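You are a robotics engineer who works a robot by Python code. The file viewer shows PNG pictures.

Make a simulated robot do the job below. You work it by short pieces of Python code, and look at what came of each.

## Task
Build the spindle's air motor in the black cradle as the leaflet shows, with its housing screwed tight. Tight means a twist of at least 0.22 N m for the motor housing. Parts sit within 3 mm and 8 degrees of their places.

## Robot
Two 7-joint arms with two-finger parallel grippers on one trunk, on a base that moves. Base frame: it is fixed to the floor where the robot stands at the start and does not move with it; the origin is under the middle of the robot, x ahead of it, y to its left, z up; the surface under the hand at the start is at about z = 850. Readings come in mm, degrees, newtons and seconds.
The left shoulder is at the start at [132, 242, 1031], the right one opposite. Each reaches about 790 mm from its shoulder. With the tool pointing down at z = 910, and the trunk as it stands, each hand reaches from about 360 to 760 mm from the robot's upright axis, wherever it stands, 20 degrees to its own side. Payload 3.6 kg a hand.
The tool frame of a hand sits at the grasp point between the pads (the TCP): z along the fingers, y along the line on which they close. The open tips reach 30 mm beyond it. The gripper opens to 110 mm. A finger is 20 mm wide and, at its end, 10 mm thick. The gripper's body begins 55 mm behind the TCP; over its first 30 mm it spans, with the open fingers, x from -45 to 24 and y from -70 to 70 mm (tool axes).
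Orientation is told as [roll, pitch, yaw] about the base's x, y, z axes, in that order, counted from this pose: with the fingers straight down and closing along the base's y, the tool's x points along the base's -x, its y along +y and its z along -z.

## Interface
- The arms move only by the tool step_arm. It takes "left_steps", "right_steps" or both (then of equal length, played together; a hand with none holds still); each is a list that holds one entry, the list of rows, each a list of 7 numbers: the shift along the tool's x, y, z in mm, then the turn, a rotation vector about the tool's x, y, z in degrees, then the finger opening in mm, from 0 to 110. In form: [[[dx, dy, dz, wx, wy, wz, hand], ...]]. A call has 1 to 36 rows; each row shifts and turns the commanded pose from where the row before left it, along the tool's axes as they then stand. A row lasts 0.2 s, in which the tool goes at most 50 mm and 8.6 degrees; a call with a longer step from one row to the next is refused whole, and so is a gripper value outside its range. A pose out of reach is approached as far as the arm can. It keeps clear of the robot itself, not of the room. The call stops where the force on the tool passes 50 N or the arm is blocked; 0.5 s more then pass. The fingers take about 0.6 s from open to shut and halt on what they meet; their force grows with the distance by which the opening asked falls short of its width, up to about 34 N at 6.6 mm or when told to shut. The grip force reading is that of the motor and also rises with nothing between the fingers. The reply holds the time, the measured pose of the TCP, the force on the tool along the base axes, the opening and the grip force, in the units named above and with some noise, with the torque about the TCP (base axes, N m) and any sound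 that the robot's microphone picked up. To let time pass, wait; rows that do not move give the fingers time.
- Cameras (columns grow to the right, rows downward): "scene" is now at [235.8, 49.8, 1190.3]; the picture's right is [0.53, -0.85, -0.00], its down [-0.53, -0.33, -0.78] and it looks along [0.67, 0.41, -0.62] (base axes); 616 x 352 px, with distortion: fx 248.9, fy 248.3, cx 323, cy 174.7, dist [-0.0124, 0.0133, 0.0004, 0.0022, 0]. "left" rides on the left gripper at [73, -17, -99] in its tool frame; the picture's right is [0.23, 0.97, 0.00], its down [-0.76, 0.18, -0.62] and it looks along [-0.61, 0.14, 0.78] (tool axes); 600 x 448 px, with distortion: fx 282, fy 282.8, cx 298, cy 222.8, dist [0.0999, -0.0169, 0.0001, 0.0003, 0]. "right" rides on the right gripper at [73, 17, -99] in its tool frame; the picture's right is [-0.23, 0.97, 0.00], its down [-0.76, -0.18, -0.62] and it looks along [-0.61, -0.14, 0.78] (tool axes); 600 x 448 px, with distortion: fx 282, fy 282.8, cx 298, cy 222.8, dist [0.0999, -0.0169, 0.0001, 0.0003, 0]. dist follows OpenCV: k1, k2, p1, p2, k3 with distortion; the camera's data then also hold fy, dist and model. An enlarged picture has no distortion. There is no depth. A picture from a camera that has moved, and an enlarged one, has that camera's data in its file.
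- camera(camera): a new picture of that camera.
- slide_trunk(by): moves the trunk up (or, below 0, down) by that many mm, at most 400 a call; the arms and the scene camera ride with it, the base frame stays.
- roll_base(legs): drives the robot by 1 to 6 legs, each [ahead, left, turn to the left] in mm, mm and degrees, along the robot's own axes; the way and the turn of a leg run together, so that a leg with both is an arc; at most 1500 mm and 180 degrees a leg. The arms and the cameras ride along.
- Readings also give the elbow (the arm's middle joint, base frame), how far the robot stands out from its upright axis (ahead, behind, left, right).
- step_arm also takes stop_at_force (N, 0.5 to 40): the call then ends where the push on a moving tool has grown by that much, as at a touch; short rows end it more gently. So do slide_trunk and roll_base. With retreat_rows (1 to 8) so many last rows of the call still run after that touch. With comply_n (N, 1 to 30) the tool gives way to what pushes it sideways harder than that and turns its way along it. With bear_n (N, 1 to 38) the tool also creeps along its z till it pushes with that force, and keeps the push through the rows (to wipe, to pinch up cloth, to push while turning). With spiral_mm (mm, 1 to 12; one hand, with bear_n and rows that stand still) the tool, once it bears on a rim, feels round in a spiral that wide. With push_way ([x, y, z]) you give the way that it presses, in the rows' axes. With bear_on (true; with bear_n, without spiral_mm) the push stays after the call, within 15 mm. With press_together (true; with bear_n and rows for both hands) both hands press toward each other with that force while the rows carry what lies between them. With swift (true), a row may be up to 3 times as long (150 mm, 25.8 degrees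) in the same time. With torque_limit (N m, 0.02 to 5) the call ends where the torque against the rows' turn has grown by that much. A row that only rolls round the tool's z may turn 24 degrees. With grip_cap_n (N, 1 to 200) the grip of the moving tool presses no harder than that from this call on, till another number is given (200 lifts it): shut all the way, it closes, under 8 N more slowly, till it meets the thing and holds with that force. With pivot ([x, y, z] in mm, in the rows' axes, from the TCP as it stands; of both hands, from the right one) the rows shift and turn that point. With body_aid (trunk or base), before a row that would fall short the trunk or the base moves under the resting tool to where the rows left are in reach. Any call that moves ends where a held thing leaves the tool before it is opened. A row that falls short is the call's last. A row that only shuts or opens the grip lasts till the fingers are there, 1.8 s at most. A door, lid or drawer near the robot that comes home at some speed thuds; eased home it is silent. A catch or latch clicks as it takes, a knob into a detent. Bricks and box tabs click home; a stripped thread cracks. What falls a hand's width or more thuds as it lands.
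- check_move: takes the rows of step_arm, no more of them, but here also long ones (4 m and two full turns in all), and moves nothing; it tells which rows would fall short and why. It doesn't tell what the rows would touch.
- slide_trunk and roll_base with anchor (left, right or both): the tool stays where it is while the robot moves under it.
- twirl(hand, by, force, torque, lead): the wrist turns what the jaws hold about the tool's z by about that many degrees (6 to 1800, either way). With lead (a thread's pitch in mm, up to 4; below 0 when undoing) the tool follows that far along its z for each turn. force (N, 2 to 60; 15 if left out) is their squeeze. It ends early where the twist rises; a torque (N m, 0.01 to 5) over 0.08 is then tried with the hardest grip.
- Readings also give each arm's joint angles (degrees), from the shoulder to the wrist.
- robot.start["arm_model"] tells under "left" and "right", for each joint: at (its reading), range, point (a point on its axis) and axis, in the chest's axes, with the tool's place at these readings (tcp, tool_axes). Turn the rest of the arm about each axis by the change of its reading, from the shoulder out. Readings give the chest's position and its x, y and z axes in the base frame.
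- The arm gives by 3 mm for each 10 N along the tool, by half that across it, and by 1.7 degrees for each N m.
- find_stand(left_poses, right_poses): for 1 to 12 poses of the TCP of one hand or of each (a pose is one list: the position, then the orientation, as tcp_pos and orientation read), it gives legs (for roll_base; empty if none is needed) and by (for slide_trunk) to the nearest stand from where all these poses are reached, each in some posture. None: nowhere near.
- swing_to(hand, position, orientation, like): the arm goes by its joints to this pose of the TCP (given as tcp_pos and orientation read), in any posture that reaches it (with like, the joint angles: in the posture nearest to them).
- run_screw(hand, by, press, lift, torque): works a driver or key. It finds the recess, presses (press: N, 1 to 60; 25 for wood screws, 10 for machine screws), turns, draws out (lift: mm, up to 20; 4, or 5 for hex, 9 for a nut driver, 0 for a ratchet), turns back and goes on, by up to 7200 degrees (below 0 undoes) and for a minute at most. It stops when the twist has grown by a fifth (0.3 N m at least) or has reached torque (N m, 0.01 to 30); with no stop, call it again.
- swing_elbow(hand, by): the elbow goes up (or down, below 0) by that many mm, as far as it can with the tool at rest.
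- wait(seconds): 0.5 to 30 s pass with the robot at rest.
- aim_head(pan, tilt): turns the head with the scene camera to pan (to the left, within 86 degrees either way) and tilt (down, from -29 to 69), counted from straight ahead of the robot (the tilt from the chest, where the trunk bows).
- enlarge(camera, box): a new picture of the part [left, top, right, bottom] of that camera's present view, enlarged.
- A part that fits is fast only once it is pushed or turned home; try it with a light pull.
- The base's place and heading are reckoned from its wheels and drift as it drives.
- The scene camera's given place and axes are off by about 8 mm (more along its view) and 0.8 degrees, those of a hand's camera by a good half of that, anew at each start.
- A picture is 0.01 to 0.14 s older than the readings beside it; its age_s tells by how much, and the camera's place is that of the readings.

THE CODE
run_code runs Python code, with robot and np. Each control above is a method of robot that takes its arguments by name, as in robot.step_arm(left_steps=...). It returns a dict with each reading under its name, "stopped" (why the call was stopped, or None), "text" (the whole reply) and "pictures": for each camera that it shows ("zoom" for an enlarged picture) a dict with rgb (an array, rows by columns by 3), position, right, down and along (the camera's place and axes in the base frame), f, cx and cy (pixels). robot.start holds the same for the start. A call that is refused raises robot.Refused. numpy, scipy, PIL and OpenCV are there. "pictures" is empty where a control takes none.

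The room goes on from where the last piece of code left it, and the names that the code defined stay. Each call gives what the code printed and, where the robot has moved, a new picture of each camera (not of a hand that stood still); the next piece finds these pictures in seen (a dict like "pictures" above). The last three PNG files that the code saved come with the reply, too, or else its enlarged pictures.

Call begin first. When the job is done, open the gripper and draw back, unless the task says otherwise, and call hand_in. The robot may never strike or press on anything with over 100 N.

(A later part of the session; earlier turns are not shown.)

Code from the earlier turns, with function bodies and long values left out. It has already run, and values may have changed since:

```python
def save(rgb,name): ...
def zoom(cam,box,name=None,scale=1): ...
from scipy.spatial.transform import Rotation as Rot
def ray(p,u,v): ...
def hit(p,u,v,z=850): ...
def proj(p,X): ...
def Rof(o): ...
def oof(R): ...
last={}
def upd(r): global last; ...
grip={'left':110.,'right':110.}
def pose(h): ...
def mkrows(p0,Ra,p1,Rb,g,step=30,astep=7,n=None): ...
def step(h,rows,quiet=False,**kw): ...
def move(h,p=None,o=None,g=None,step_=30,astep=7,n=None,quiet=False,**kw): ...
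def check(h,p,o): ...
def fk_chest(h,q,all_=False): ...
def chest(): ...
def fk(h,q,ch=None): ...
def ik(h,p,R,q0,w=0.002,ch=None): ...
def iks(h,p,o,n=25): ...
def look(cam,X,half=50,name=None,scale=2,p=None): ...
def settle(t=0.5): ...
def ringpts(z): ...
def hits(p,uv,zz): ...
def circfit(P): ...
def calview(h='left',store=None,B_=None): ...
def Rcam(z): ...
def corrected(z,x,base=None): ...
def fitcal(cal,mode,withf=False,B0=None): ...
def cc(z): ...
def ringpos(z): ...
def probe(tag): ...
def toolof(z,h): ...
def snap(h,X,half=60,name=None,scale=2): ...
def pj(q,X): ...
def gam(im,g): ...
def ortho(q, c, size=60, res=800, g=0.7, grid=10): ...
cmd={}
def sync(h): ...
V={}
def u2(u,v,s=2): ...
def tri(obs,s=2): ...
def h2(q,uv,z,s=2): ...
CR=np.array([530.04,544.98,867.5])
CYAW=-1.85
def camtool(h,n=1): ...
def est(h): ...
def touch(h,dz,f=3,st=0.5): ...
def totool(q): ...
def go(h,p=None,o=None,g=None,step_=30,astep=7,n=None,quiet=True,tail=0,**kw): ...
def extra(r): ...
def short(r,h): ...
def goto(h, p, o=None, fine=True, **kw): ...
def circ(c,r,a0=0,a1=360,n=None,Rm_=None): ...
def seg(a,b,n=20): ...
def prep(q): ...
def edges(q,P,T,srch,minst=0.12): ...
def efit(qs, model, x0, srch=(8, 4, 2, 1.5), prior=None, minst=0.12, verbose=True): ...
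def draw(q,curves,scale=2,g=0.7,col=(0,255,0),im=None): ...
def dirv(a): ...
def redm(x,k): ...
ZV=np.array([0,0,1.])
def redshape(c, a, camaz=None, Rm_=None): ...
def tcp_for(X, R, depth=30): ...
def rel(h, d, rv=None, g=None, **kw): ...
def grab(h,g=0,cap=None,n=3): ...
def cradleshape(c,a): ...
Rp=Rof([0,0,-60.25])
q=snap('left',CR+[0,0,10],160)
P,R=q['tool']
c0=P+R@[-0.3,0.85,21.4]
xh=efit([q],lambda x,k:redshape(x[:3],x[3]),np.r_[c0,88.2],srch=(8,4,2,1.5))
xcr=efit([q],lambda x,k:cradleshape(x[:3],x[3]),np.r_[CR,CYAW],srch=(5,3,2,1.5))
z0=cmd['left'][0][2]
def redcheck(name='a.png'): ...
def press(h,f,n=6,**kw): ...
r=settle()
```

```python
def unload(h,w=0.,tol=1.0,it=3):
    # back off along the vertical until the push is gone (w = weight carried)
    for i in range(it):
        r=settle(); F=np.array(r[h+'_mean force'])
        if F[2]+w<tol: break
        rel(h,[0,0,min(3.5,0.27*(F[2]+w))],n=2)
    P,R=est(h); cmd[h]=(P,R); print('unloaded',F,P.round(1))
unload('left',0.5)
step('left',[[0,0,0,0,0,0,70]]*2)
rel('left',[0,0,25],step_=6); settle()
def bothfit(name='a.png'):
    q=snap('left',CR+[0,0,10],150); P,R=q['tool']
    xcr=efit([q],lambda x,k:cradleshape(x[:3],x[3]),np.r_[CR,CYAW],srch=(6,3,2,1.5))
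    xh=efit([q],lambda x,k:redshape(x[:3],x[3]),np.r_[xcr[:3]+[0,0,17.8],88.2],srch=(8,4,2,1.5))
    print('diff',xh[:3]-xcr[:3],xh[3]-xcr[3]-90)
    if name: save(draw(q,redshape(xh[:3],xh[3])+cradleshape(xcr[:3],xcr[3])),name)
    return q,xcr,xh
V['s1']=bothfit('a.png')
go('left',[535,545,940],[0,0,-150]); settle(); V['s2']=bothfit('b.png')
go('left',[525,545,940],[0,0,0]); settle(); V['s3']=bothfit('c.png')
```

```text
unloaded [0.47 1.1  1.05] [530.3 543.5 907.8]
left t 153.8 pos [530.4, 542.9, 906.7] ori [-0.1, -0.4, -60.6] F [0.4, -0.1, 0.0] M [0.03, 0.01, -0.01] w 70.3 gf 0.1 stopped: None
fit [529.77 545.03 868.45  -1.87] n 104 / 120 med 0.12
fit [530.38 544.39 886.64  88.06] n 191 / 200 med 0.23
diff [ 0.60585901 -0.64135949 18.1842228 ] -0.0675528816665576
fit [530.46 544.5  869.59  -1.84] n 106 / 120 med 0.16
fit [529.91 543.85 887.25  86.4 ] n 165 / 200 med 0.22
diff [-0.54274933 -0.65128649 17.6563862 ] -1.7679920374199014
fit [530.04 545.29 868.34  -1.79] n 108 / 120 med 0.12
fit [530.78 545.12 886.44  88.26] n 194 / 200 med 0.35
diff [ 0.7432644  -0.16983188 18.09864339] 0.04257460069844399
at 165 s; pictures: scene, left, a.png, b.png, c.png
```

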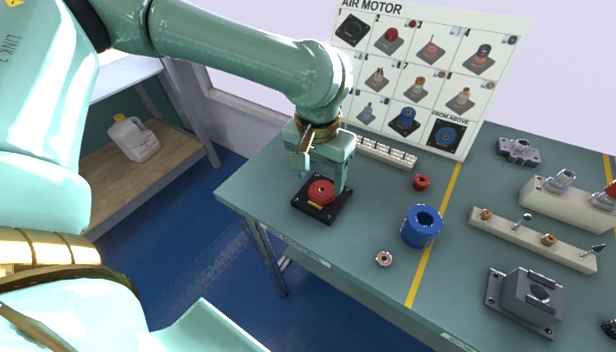

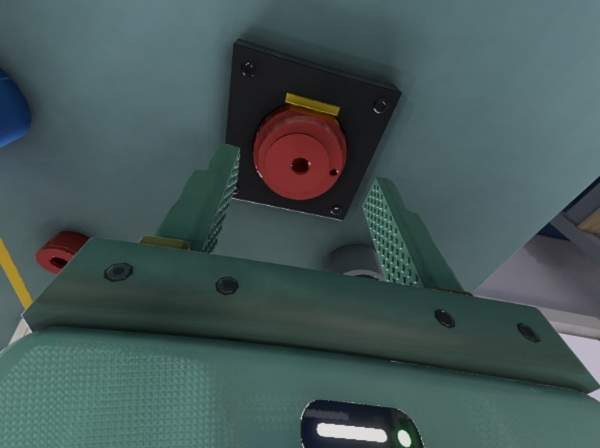

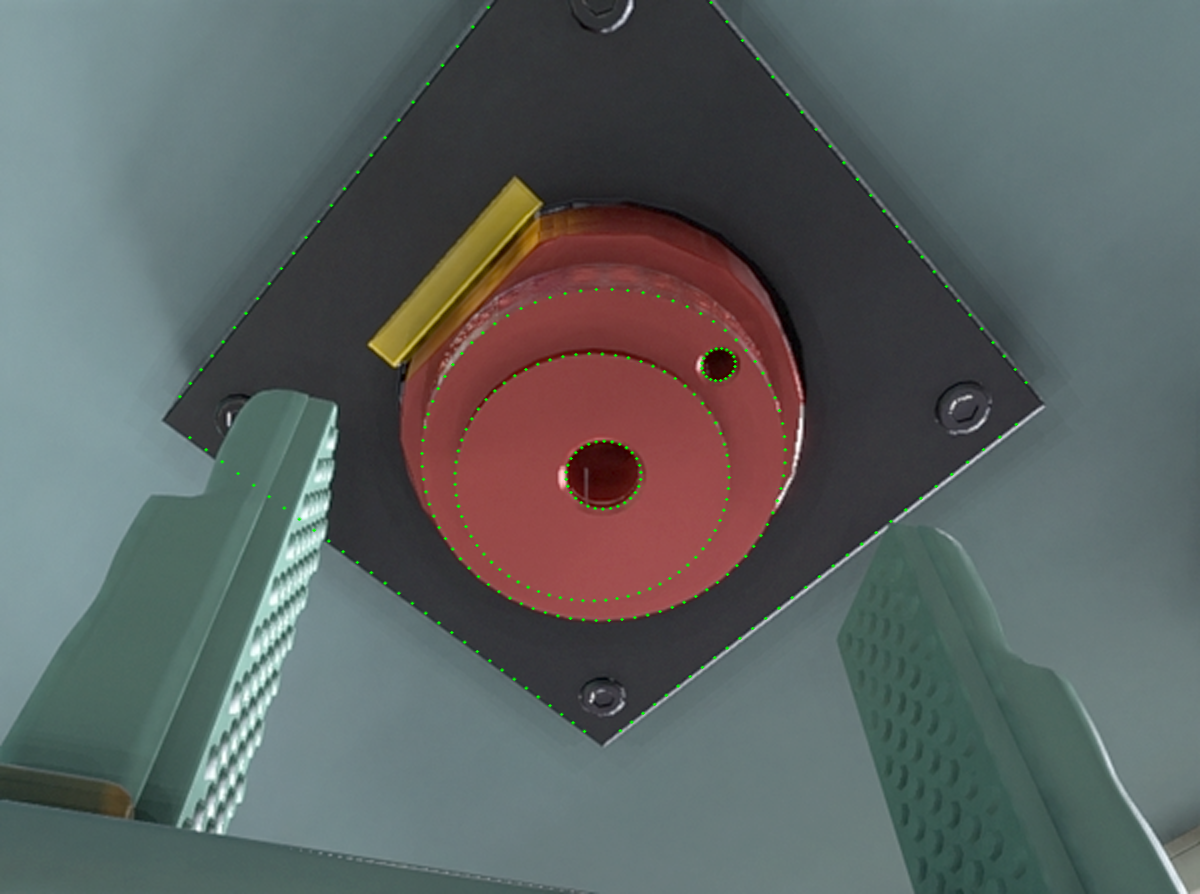

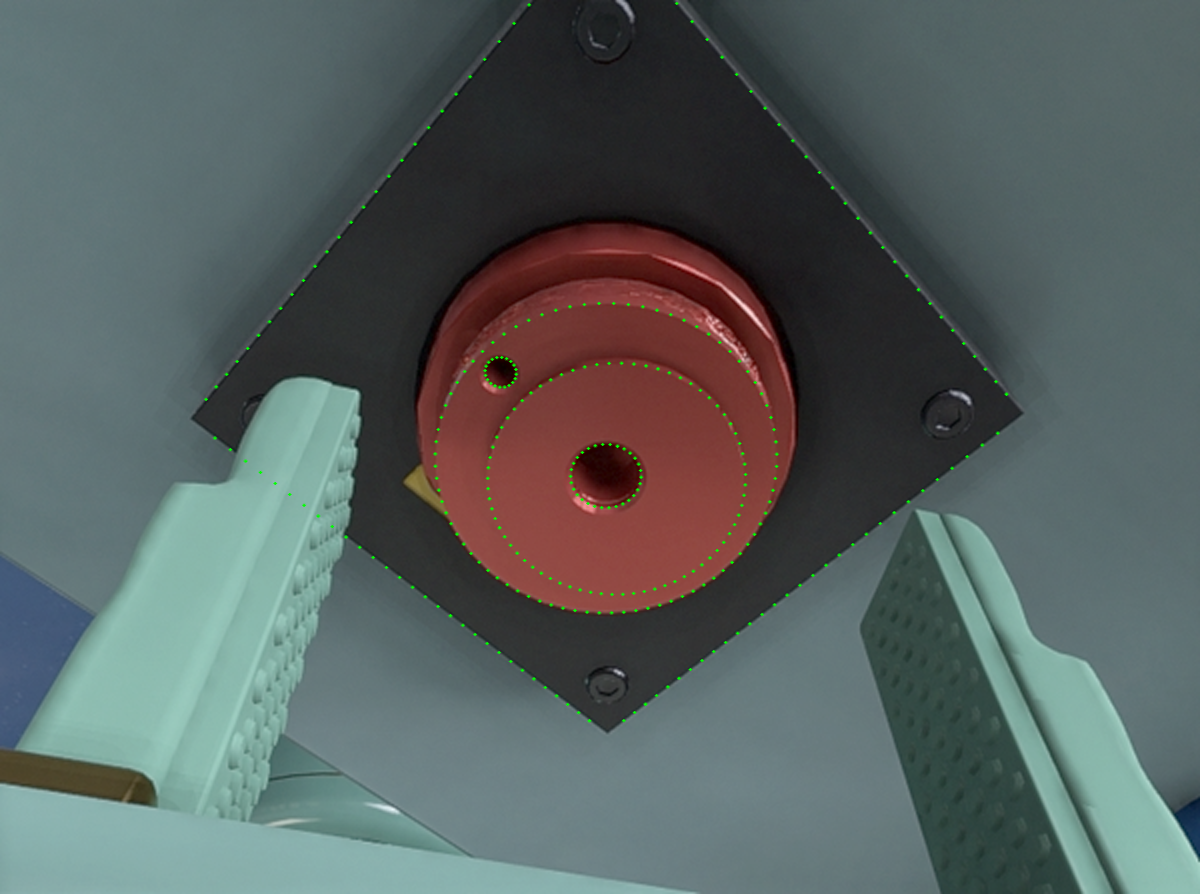

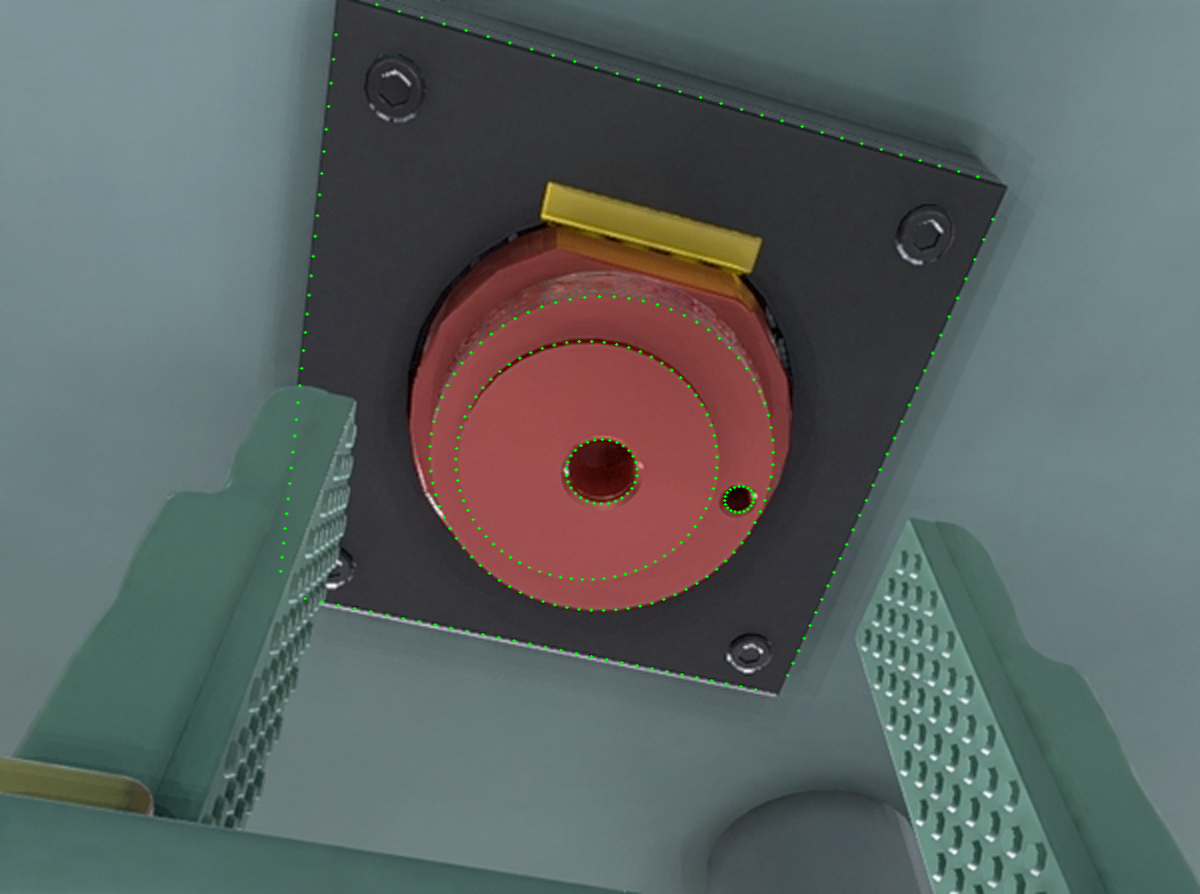

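```python
def cradleshape(c,a,h=48.0):
    ex=dirv(a); ey=dirv(a+90); c=np.array(c,float)
    K=[c+h*(sx*ex+sy*ey) for sx,sy in[(-1,-1),(1,-1),(1,1),(-1,1)]]
    return [seg(K[i]*0.95+K[(i+1)%4]*0.05,K[i]*0.05+K[(i+1)%4]*0.95,30) for i in range(4)]
CR=np.array([530.05,544.95,867.7]); CYAW=-1.85
def anchor(q,srch=(6,3,2,1.5),verbose=True):
    # shift the view so that the cradle lies at its reference place
    x=efit([q],lambda x,k:cradleshape(x[:3],x[3]),np.r_[CR,CYAW],srch=srch,verbose=verbose)
    Rz=Rot.from_euler('z',CYAW-x[3],degrees=True).as_matrix()
    t=dict(q); t['position']=CR+Rz@(q['position']-x[:3])
    for k in ['right','down','along']: t[k]=Rz@q[k]
    if 'tool' in q: t['tool']=(CR+Rz@(q['tool'][0]-x[:3]),Rz@q['tool'][1])
    return t
qs=[anchor(V[k][0]) for k in ['s1','s2','s3']]
def m(x,k):
    c=x[:3]; a=x[3]
    return [circ(c,x[4],n=80), circ(c+ZV*x[5]-dirv(a)*x[6],x[7],n=70), circ(c+ZV*x[8],x[9],n=30), circ(c+ZV*x[10]+dirv(a)*x[11],x[12],n=20)]
xs=efit(qs,m,[530.1,544.7,886.5,88.15,25.55,1.4,2.3,19.3,1.0,5.3,-0.4,21.7,2.2],srch=(5,3,2,1.5))
# survey of the rack
go('left',[600,600,1000],[0,0,0],g=70)
go('left',[690,610,975],[0,0,0]); settle(); short(last,'left')
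V['rk0']=snap('left',[725,620,885],130,'a.png')
```

```text
fit [529.94 544.86 867.93  -1.87] n 104 / 120 med 0.12
fit [530.27 544.32 869.04  -1.84] n 106 / 120 med 0.16
fit [530.28 545.35 867.79  -1.79] n 108 / 120 med 0.12
fit [530.2  544.65 887.02  87.17  25.58   1.89   2.    19.23   1.22   5.23  -0.74  21.63   2.2 ] n 549 / 600 med 0.19
left t 167.5 pos [690.8, 609.3, 975.7] ori [0.3, 0.1, -0.3] F [0.1, -0.1, 1.3] M [-0.01, -0.01, 0.03] w 70.3 gf 0.0 stopped: None
at 167 s; pictures: scene, left, a.png
```

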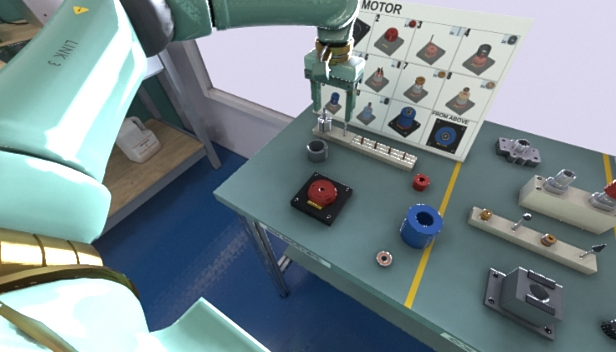

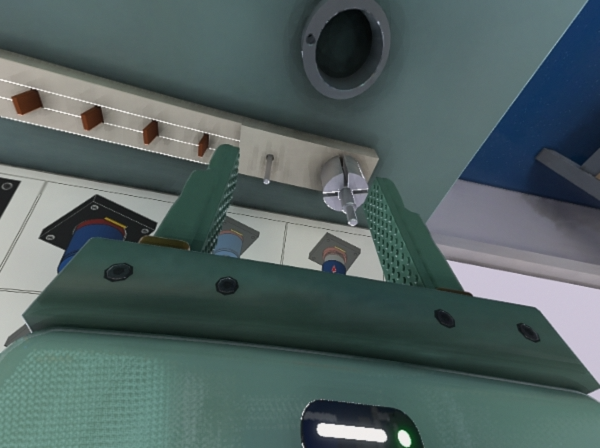

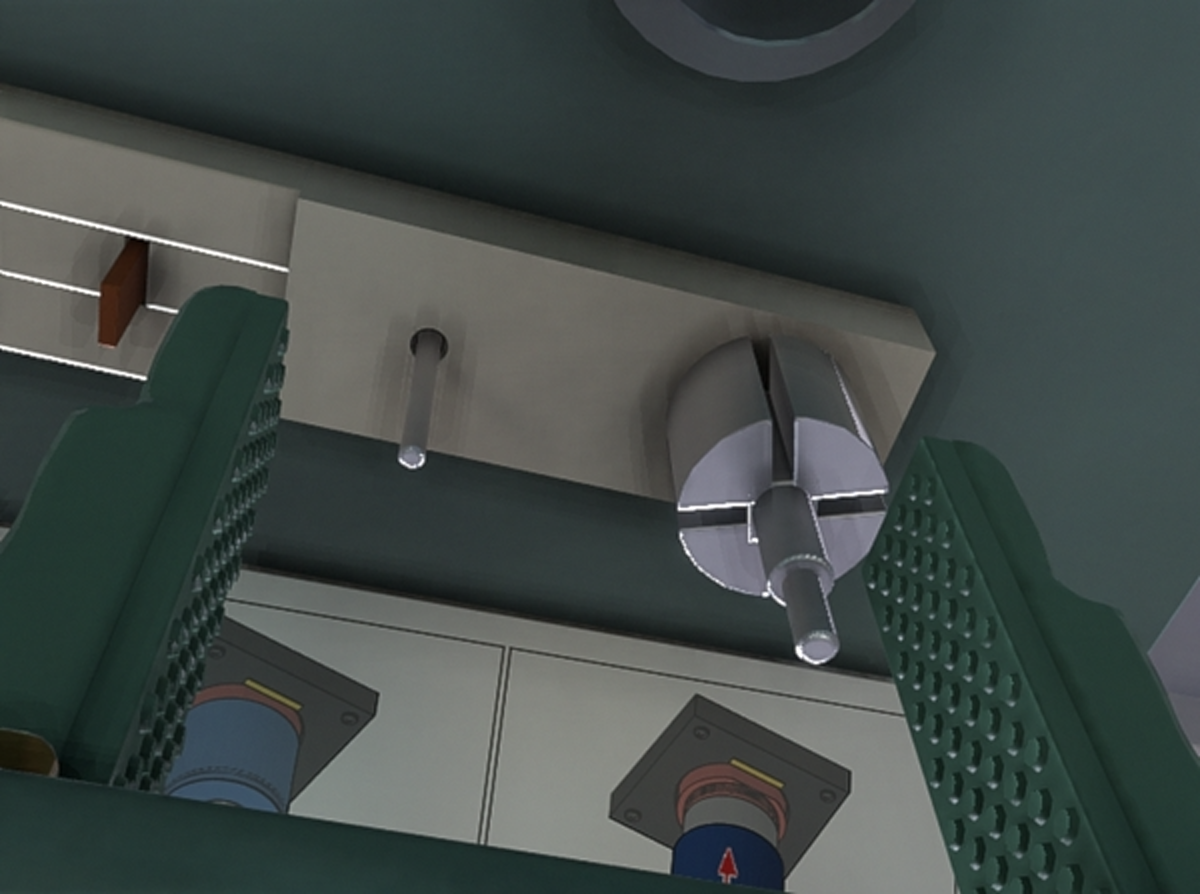

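```python
go('left',[700,650,985],[0,0,-70],g=110); settle(); V['rk1']=snap('left',[725,620,890],120,'a.png')
go('left',[700,580,985],[0,0,45]); settle(); V['rk2']=snap('left',[725,620,890],120,'b.png'); short(last,'left')
```

```text
left t 174.8 pos [701.0, 580.1, 986.0] ori [0.5, 0.0, 44.6] F [0.9, 0.5, 0.4] M [0.0, 0.01, 0.0] w 110.1 gf 0.0 stopped: None
at 175 s; pictures: scene, left, a.png, b.png
```

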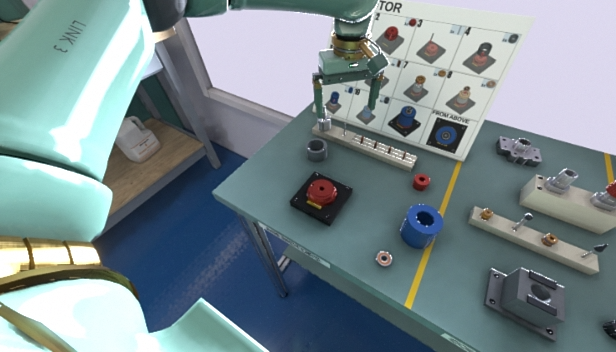

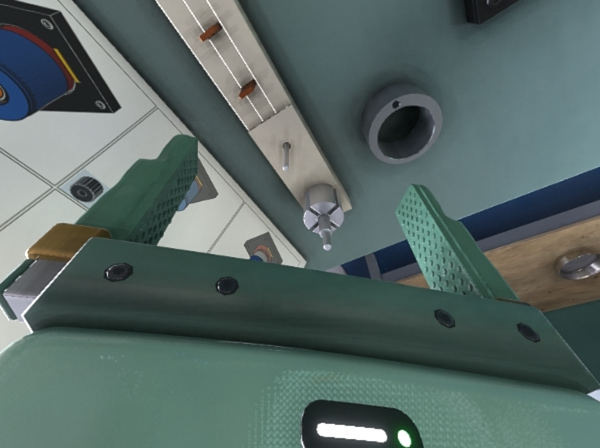

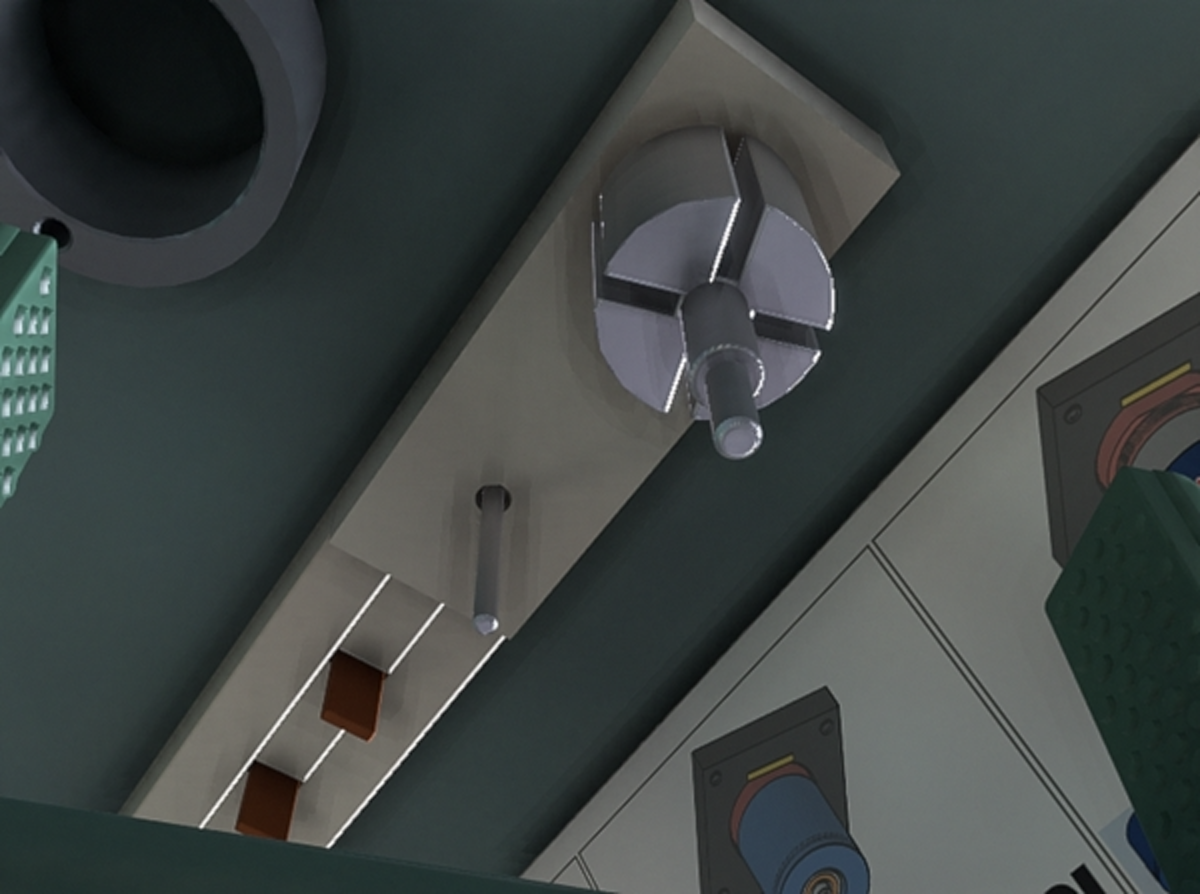

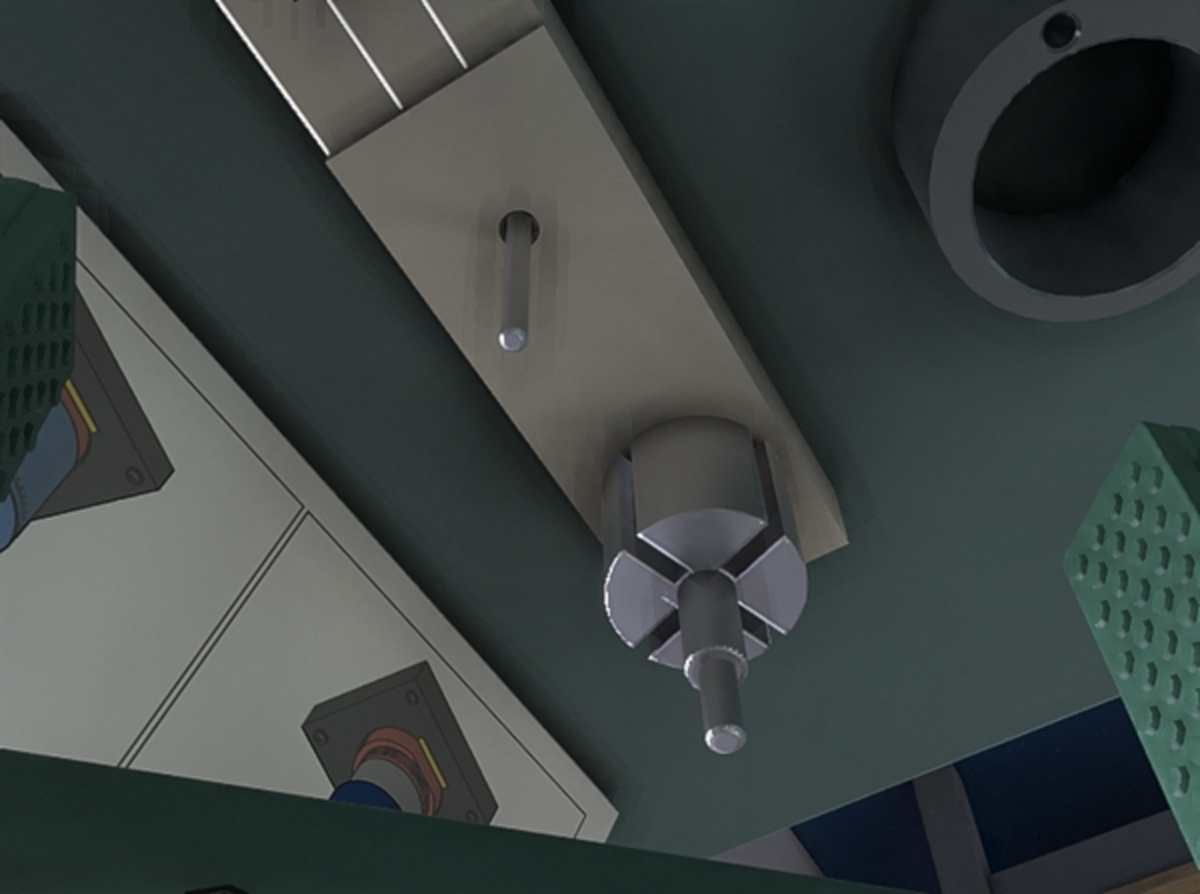

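```python
a,b,c=V['rk0'],V['rk1'],V['rk2']
print('pin top',tri([(a,(412,457)),(b,(486,624)),(c,(512,340))]))
print('pin hole',tri([(a,(429,345)),(b,(493,499)),(c,(519,228))]))
print('rotor tip',tri([(a,(817,649)),(b,(738,439)),(c,(725,740))]))
print('rotor shoulder',tri([(a,(801,581)),(b,(727,374)),(c,(716,669))]))
print('rack corner',tri([(a,(936,351)),(b,(693,14)),(c,(848,543))]))
print('rack step',tri([(a,(298,199)),(b,(328,541)),(c,(545,25))]))
print('cyl pinhole',tri([(b,(54,233)),(c,(1062,30))]))
print('leaf',tri([(a,(509,647)),(b,(874,539)),(c,(308,511))]))
print('leaf2',tri([(a,(695,695)),(b,(1037,388)),(c,(427,660))]))
print('vane top corners',tri([(a,(108,345)),(b,(371,740))]),tri([(a,(108,291)),(b,(321,719))]))
save(np.hstack([ortho(V[k],[728,657,898],50,600) for k in ['rk0','rk1','rk2']]),'a.png')
```

```text
pin top (array([721.86, 589.73, 906.98]), [0.56, 0.64, 0.77])
pin hole (array([721.58, 589.61, 869.63]), [0.6, 0.63, 0.84])
rotor tip (array([723.81, 649.66, 934.54]), [0.67, 0.57, 0.91])
rotor shoulder (array([723.82, 649.97, 918.01]), [0.75, 0.5, 0.84])
rack corner (array([704.36, 675.66, 868.61]), [0.78, 0.35, 0.55])
rack step (array([700.7 , 565.49, 870.13]), [0.79, 0.57, 0.85])
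cyl pinhole (array([638.4 , 601.98, 883.24]), [0.54, 0.54])
leaf (array([789.02, 617.03, 862.62]), [1.05, 0.8, 1.06])
leaf2 (array([790.69, 657.68, 865.68]), [1.11, 0.7, 1.18])
vane top corners (array([725.86, 538.92, 884.22]), [0.3, 0.3]) (array([715.39, 539.41, 885.67]), [0.17, 0.17])
at 175 s; pictures: a.png
```

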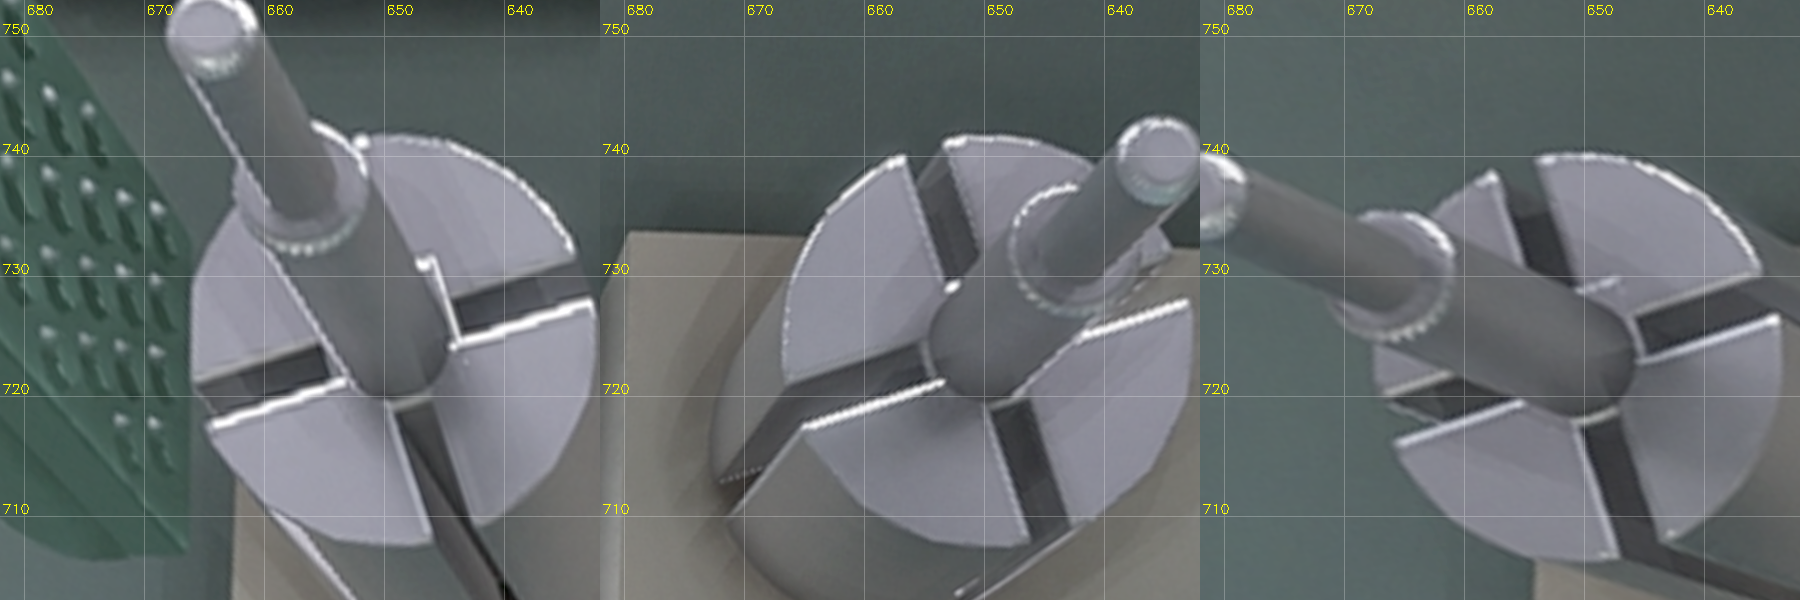

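```python
def sil(q,a,b,r,n=20):
    a=np.array(a,float);b=np.array(b,float); ax=(b-a)/np.linalg.norm(b-a)
    v=q['position']-a; v=v-ax*(v@ax); d=np.linalg.norm(v); v/=d; s=np.cross(ax,v)
    co=r/d; si=np.sqrt(1-co*co)
    return [seg(a+r*(co*v+sg*si*s),b+r*(co*v+sg*si*s),n) for sg in(1,-1)]
Rg=Rof([0,0,0]); PIN=np.array([721.7,589.7,907.0])
go('left',[710,590,985],Rg,g=30)
goto('left',tcp_for(PIN+[0,0,4],Rg),Rg,step_=15)
q=snap('left',PIN+[0,0,-15],60); P,R=q['tool']; print(P,oof(R))
def pm(x,k): 
    c=np.array([x[0],x[1],869.6]); return sil(q,c+[0,0,6],c+[0,0,34],x[2])+[circ(c,x[3],n=30)]
x=efit([q],pm,[721.7,589.7,2,2.8],srch=(10,5,2,1.5))
print('rel',R.T@(np.r_[x[:2],900]-P))
save(draw(q,pm(x,0)+[circ([x[0],x[1],907],1.5)]),'a.png')
```

```text
[722.55178126 589.20737197 941.21313485] [ 0.11465791  0.17389846 -0.22253694]
code38:5: RuntimeWarning: invalid value encountered in sqrt
  co=r/d; si=np.sqrt(1-co*co)
fit [721.39 590.5    2.     3.25] n 61 / 70 med 0.23
rel [ 1.04035793  1.20853695 41.21898328]
at 179 s; pictures: scene, left, a.png
```

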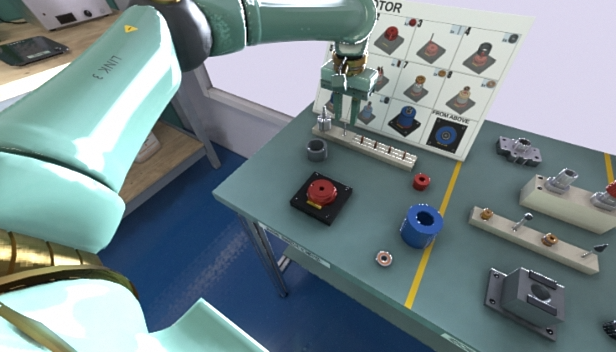

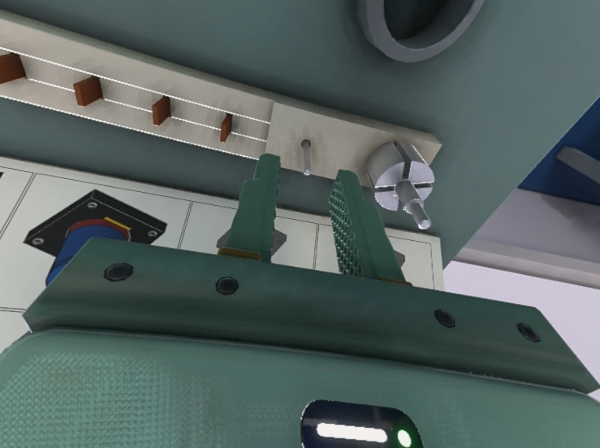

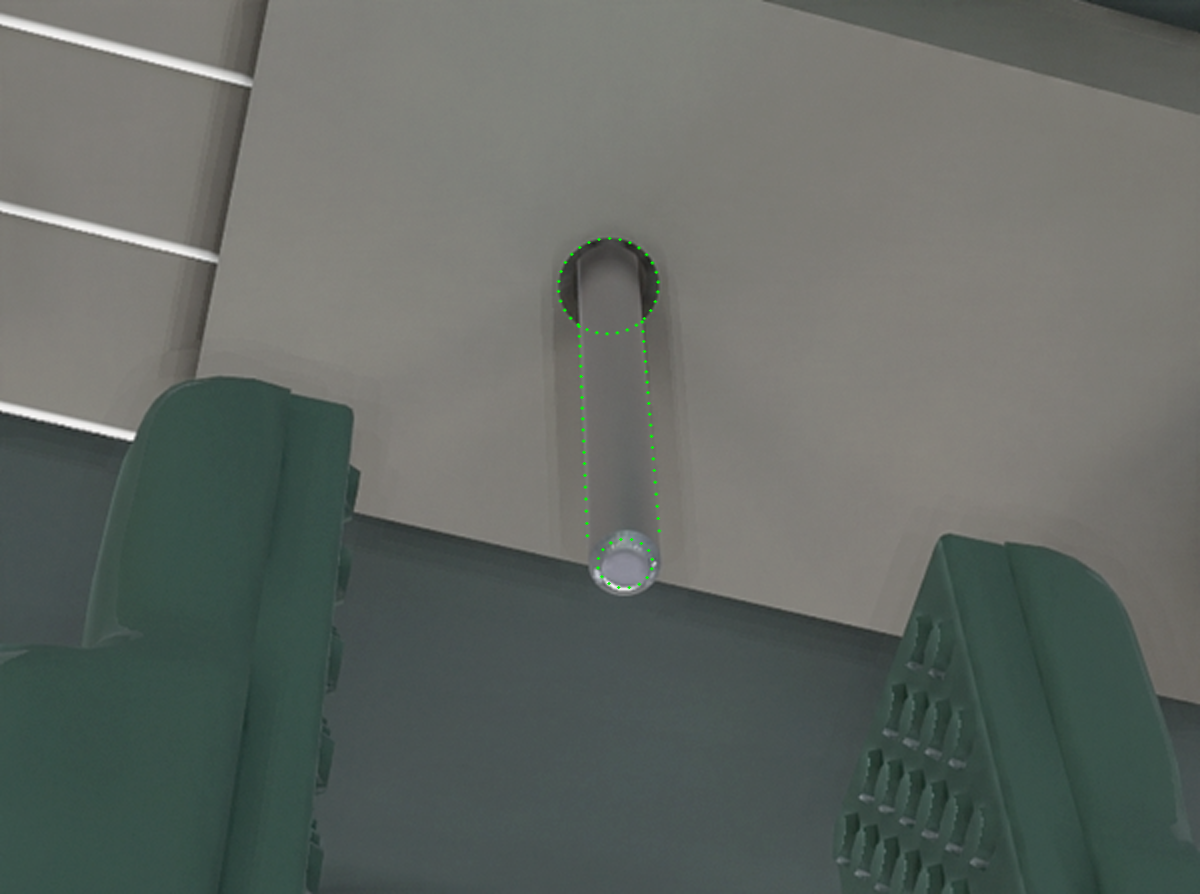

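```python
GY=0.7
rel('left',[-1.04,0.5,-22],step_=4,stop_at_force=4,g=12); settle()
q=snap('left',PIN+[0,0,-28],60); P,R=q['tool']
def pm(x,k): 
    c=np.array([x[0],x[1],869.6]); return sil(q,c+[0,0,5],c+[0,0,18],2.0)+[circ(c,3.25,n=30)]
x=efit([q],pm,[721.7,589.9],srch=(10,5,2,1.5)); d=R.T@(np.r_[x[:2],890]-P); print('rel',d,P)
save(draw(q,pm(x,0)),'a.png')
if abs(d[1]-GY)>0.4: rel('left',[0,d[1]-GY,0]); settle()
grab('left',0); r=settle(); print(r['left_mean force'],est('left')[0]); zpin_grab=est('left')[0][2]
rel('left',[0,0,28],step_=2,stop_at_force=6); r=settle(); short(r,'left'); print(r['left_mean force'])
q=snap('left',cmd['left'][0]+[0,0,-50],50,'b.png'); V['pinheld']=q
```

```text
fit [721.41 590.31] n 63 / 70 med 0.1
rel [-0.03642681  1.44210738 28.89497655] [721.3218596  589.07872871 918.90469928]
left t 183.2 pos [721.1, 589.3, 920.4] ori [-0.4, -0.1, -0.2] F [0.5, 0.5, 1.2] M [0.01, -0.02, 0.01] w 2.3 gf 34.2 stopped: None
[0.36, 0.13, 1.66] [721.18701323 589.23758139 919.88278777]
left t 187.5 pos [720.6, 590.2, 947.3] ori [-0.4, -0.1, -0.2] F [0.9, 0.5, 0.0] M [-0.03, -0.02, 0.01] w 2.3 gf 34.2 stopped: None
[-0.13, -0.13, 0.4]
at 188 s; pictures: scene, left, a.png, b.png
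```

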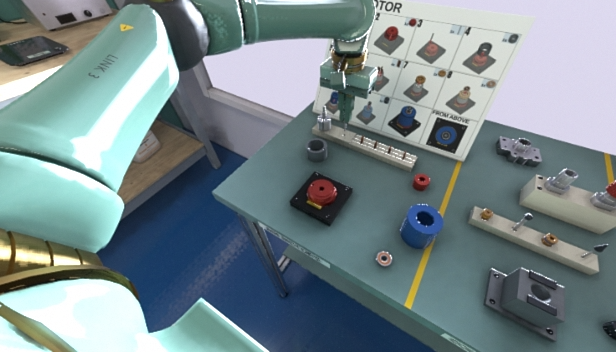

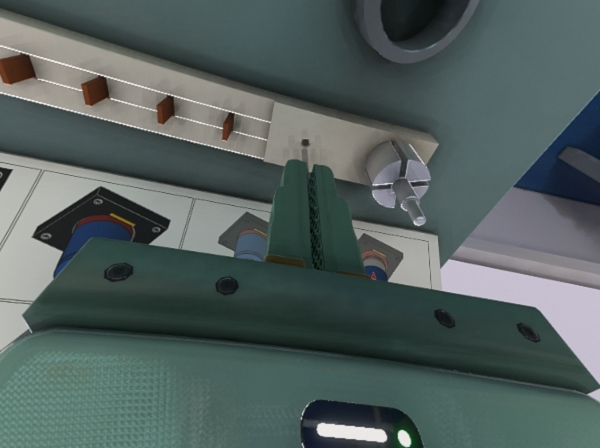

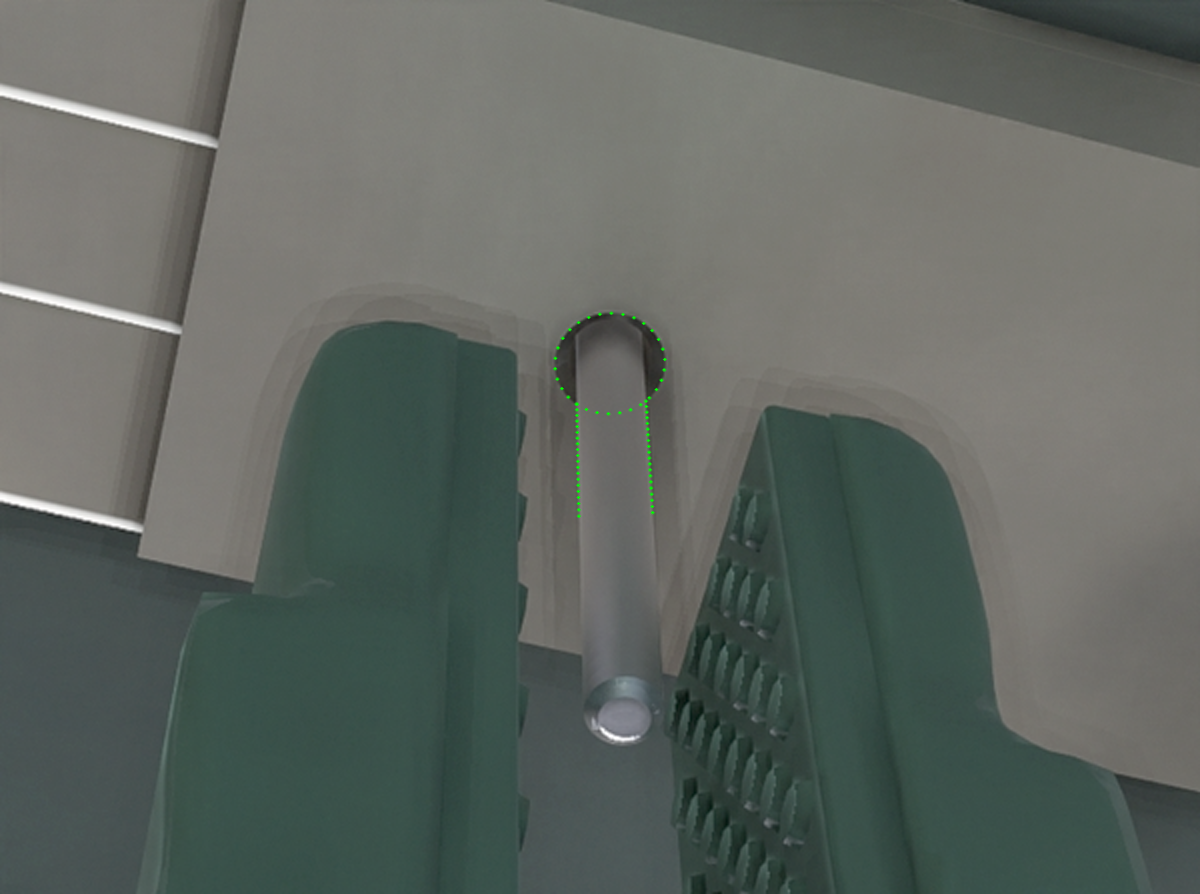

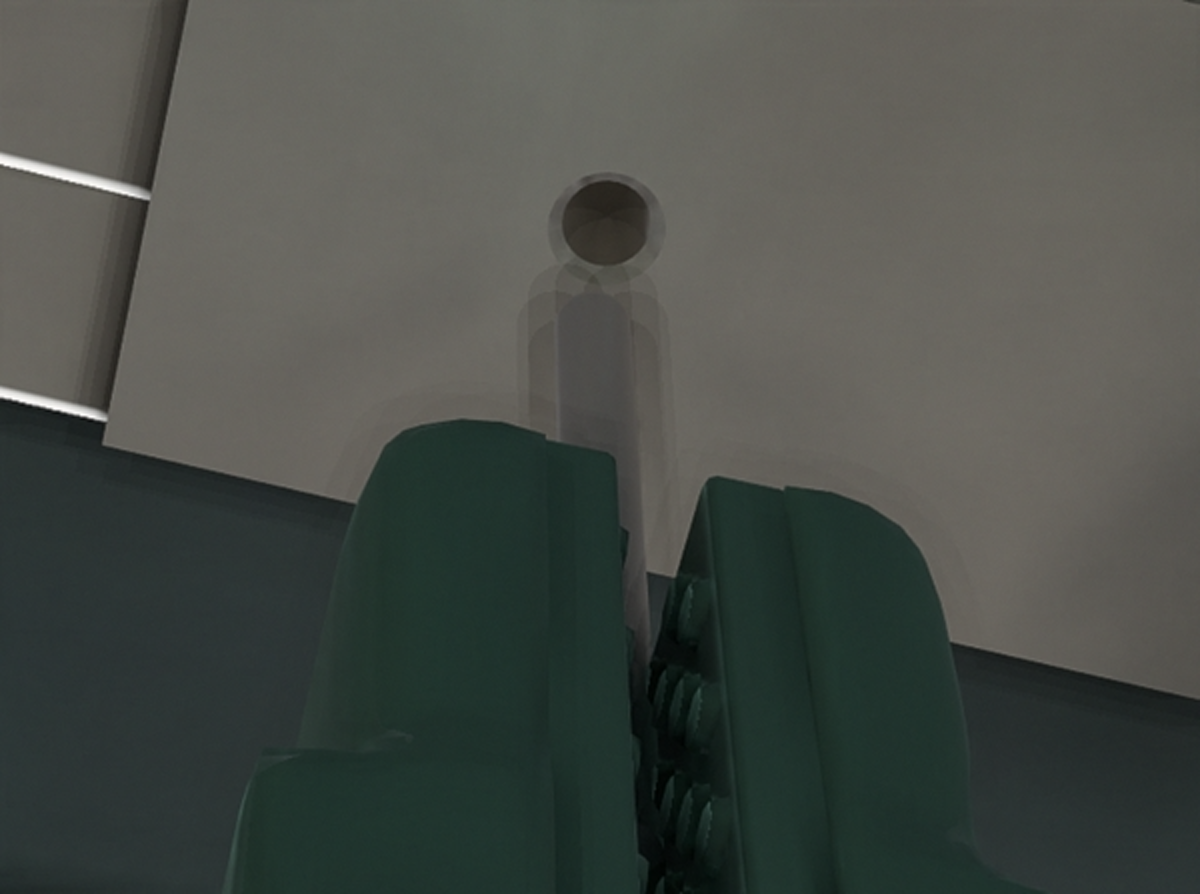

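```python
t=totool(V['pinheld'])
d=ray(t,*u2(595,293)); o=t['position']
for xx in [0.5,1.0,1.5]: print(o+d*(xx-o[0])/d[0])
RC=np.array([530.2,544.65,887.0]); RA=87.2
def redshape(c,a):
    c=np.array(c,float)
    return [circ(c,25.58,n=80), circ(c+ZV*1.89-dirv(a)*2.0,19.23,n=70), circ(c+ZV*1.22,5.23,n=30), circ(c-ZV*0.74+dirv(a)*21.63,2.2,n=20)]
H=RC+21.63*dirv(RA); print(H)
rel('left',[0,0,30])
Rp=Rof([0,0,-45])
go('left',tcp_for(H+[0,0,75],Rp),Rp,step_=20)
goto('left',tcp_for(H+[0,0,6],Rp,62),Rp,step_=8)
q=snap('left',H+[0,0,3],70,'a.png'); print(q['tool'][0],oof(q['tool'][1]))
qs_=snap('scene',H+[0,0,3],50,'b.png')
```

```text
[ 0.5         0.4026523  65.82090427]
[ 1.          0.2596902  64.65108171]
[ 1.5         0.11672809 63.48125915]
[531.25662052 566.25417675 887.        ]
[529.85985534 565.49530321 953.65483834] [ -0.18359037  -0.00688588 -45.06871494]
at 194 s; pictures: scene, left, a.png, b.png
```

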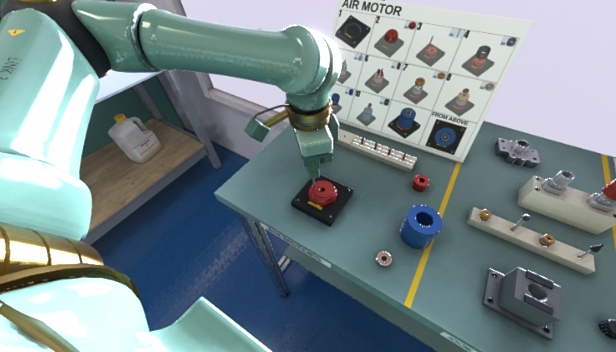

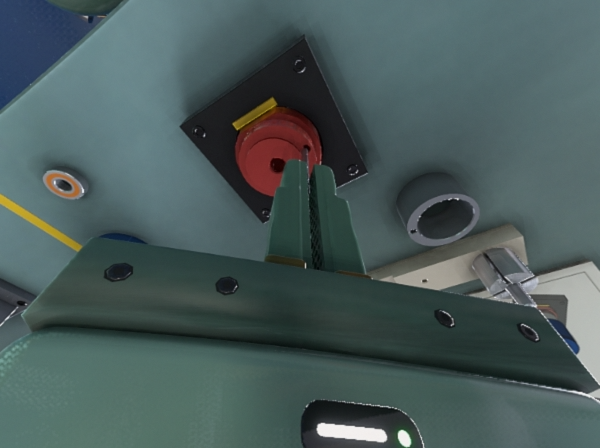

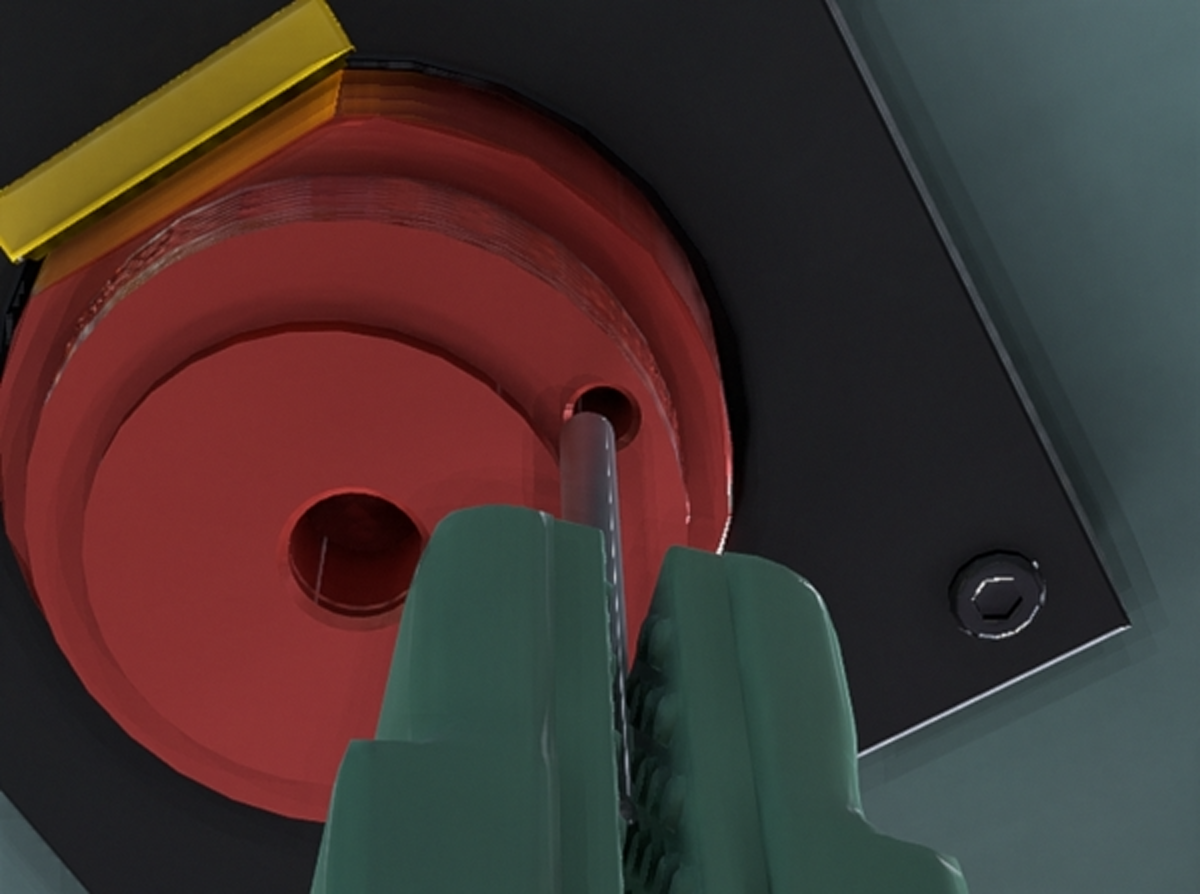

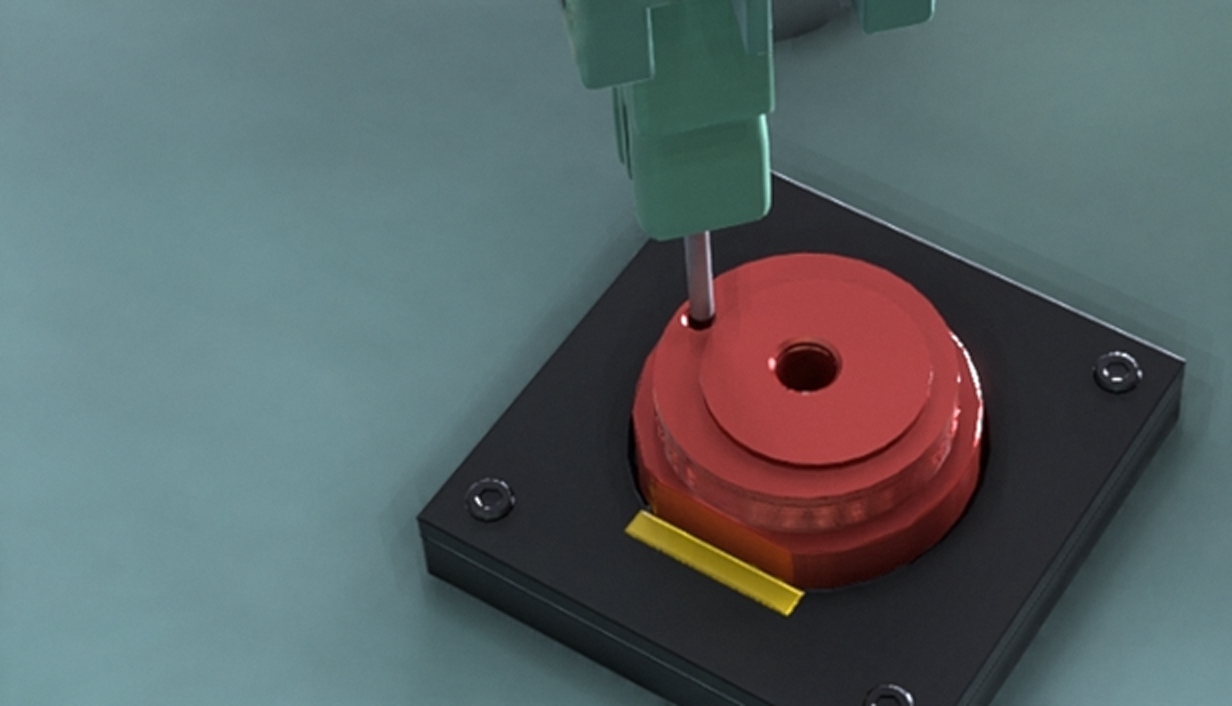

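```python
def shifted(q,d):
    t=dict(q); t['position']=q['position']+d
    if 'tool' in q: t['tool']=(q['tool'][0]+d,q['tool'][1])
    return t
def anchor_on(q,shape,d0=(0,0,0),srch=(8,4,2,1.5),prior=None,verbose=True):
    # shape: list of curves at their reference place; returns the view shifted so that they match
    x=efit([q],lambda x,k:[(P+x,T) for P,T in shape],np.array(d0,float),srch=srch,prior=prior,verbose=verbose)
    return shifted(q,-x),x
# scene: first guess from the cradle's corner and the centre hole
d=h2(qs_,(807,366),888.5)-(RC+[0,0,1.5]); print(d)
qa,dS=anchor_on(qs_,redshape(RC,RA)+cradleshape(CR,CYAW),d)
qb,_=anchor_on(q,redshape(RC,RA)+cradleshape(CR,CYAW))
def pinm(x,k):
    qq=[qa,qb][k]; a=np.array([x[0],x[1],892.5]); ax=np.array([x[2],x[3],1]); 
    return sil(qq,a,a+ax*[12,12][k],2.0,14)
tip=tri([(qa,(702,310)),(qb,(587,437))]); print(tip)
x=efit([qa,qb],pinm,[tip[0][0],tip[0][1],0,0],srch=(4,2,1.5),prior=[3,3,.02,.02]); print('err',H[:2]-x[:2])
save(draw(qa,redshape(RC,RA)+cradleshape(CR,CYAW)+pinm(x,0)),'a.png'); save(draw(qb,redshape(RC,RA)+cradleshape(CR,CYAW)+pinm(x,1)),'b.png')
```

```text
[15.03 -7.65  0.  ]
fit [15.86 -7.04 -1.09] n 262 / 320 med 0.35
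fit [-0.25  0.17 -0.35] n 192 / 320 med 0.22
(array([530.74, 565.13, 890.  ]), [0.08, 0.08])
fit [530.73 565.13  -0.02   0.01] n 55 / 56 med 0.21
err [0.52830496 1.12118528]
at 194 s; pictures: a.png, b.png
```

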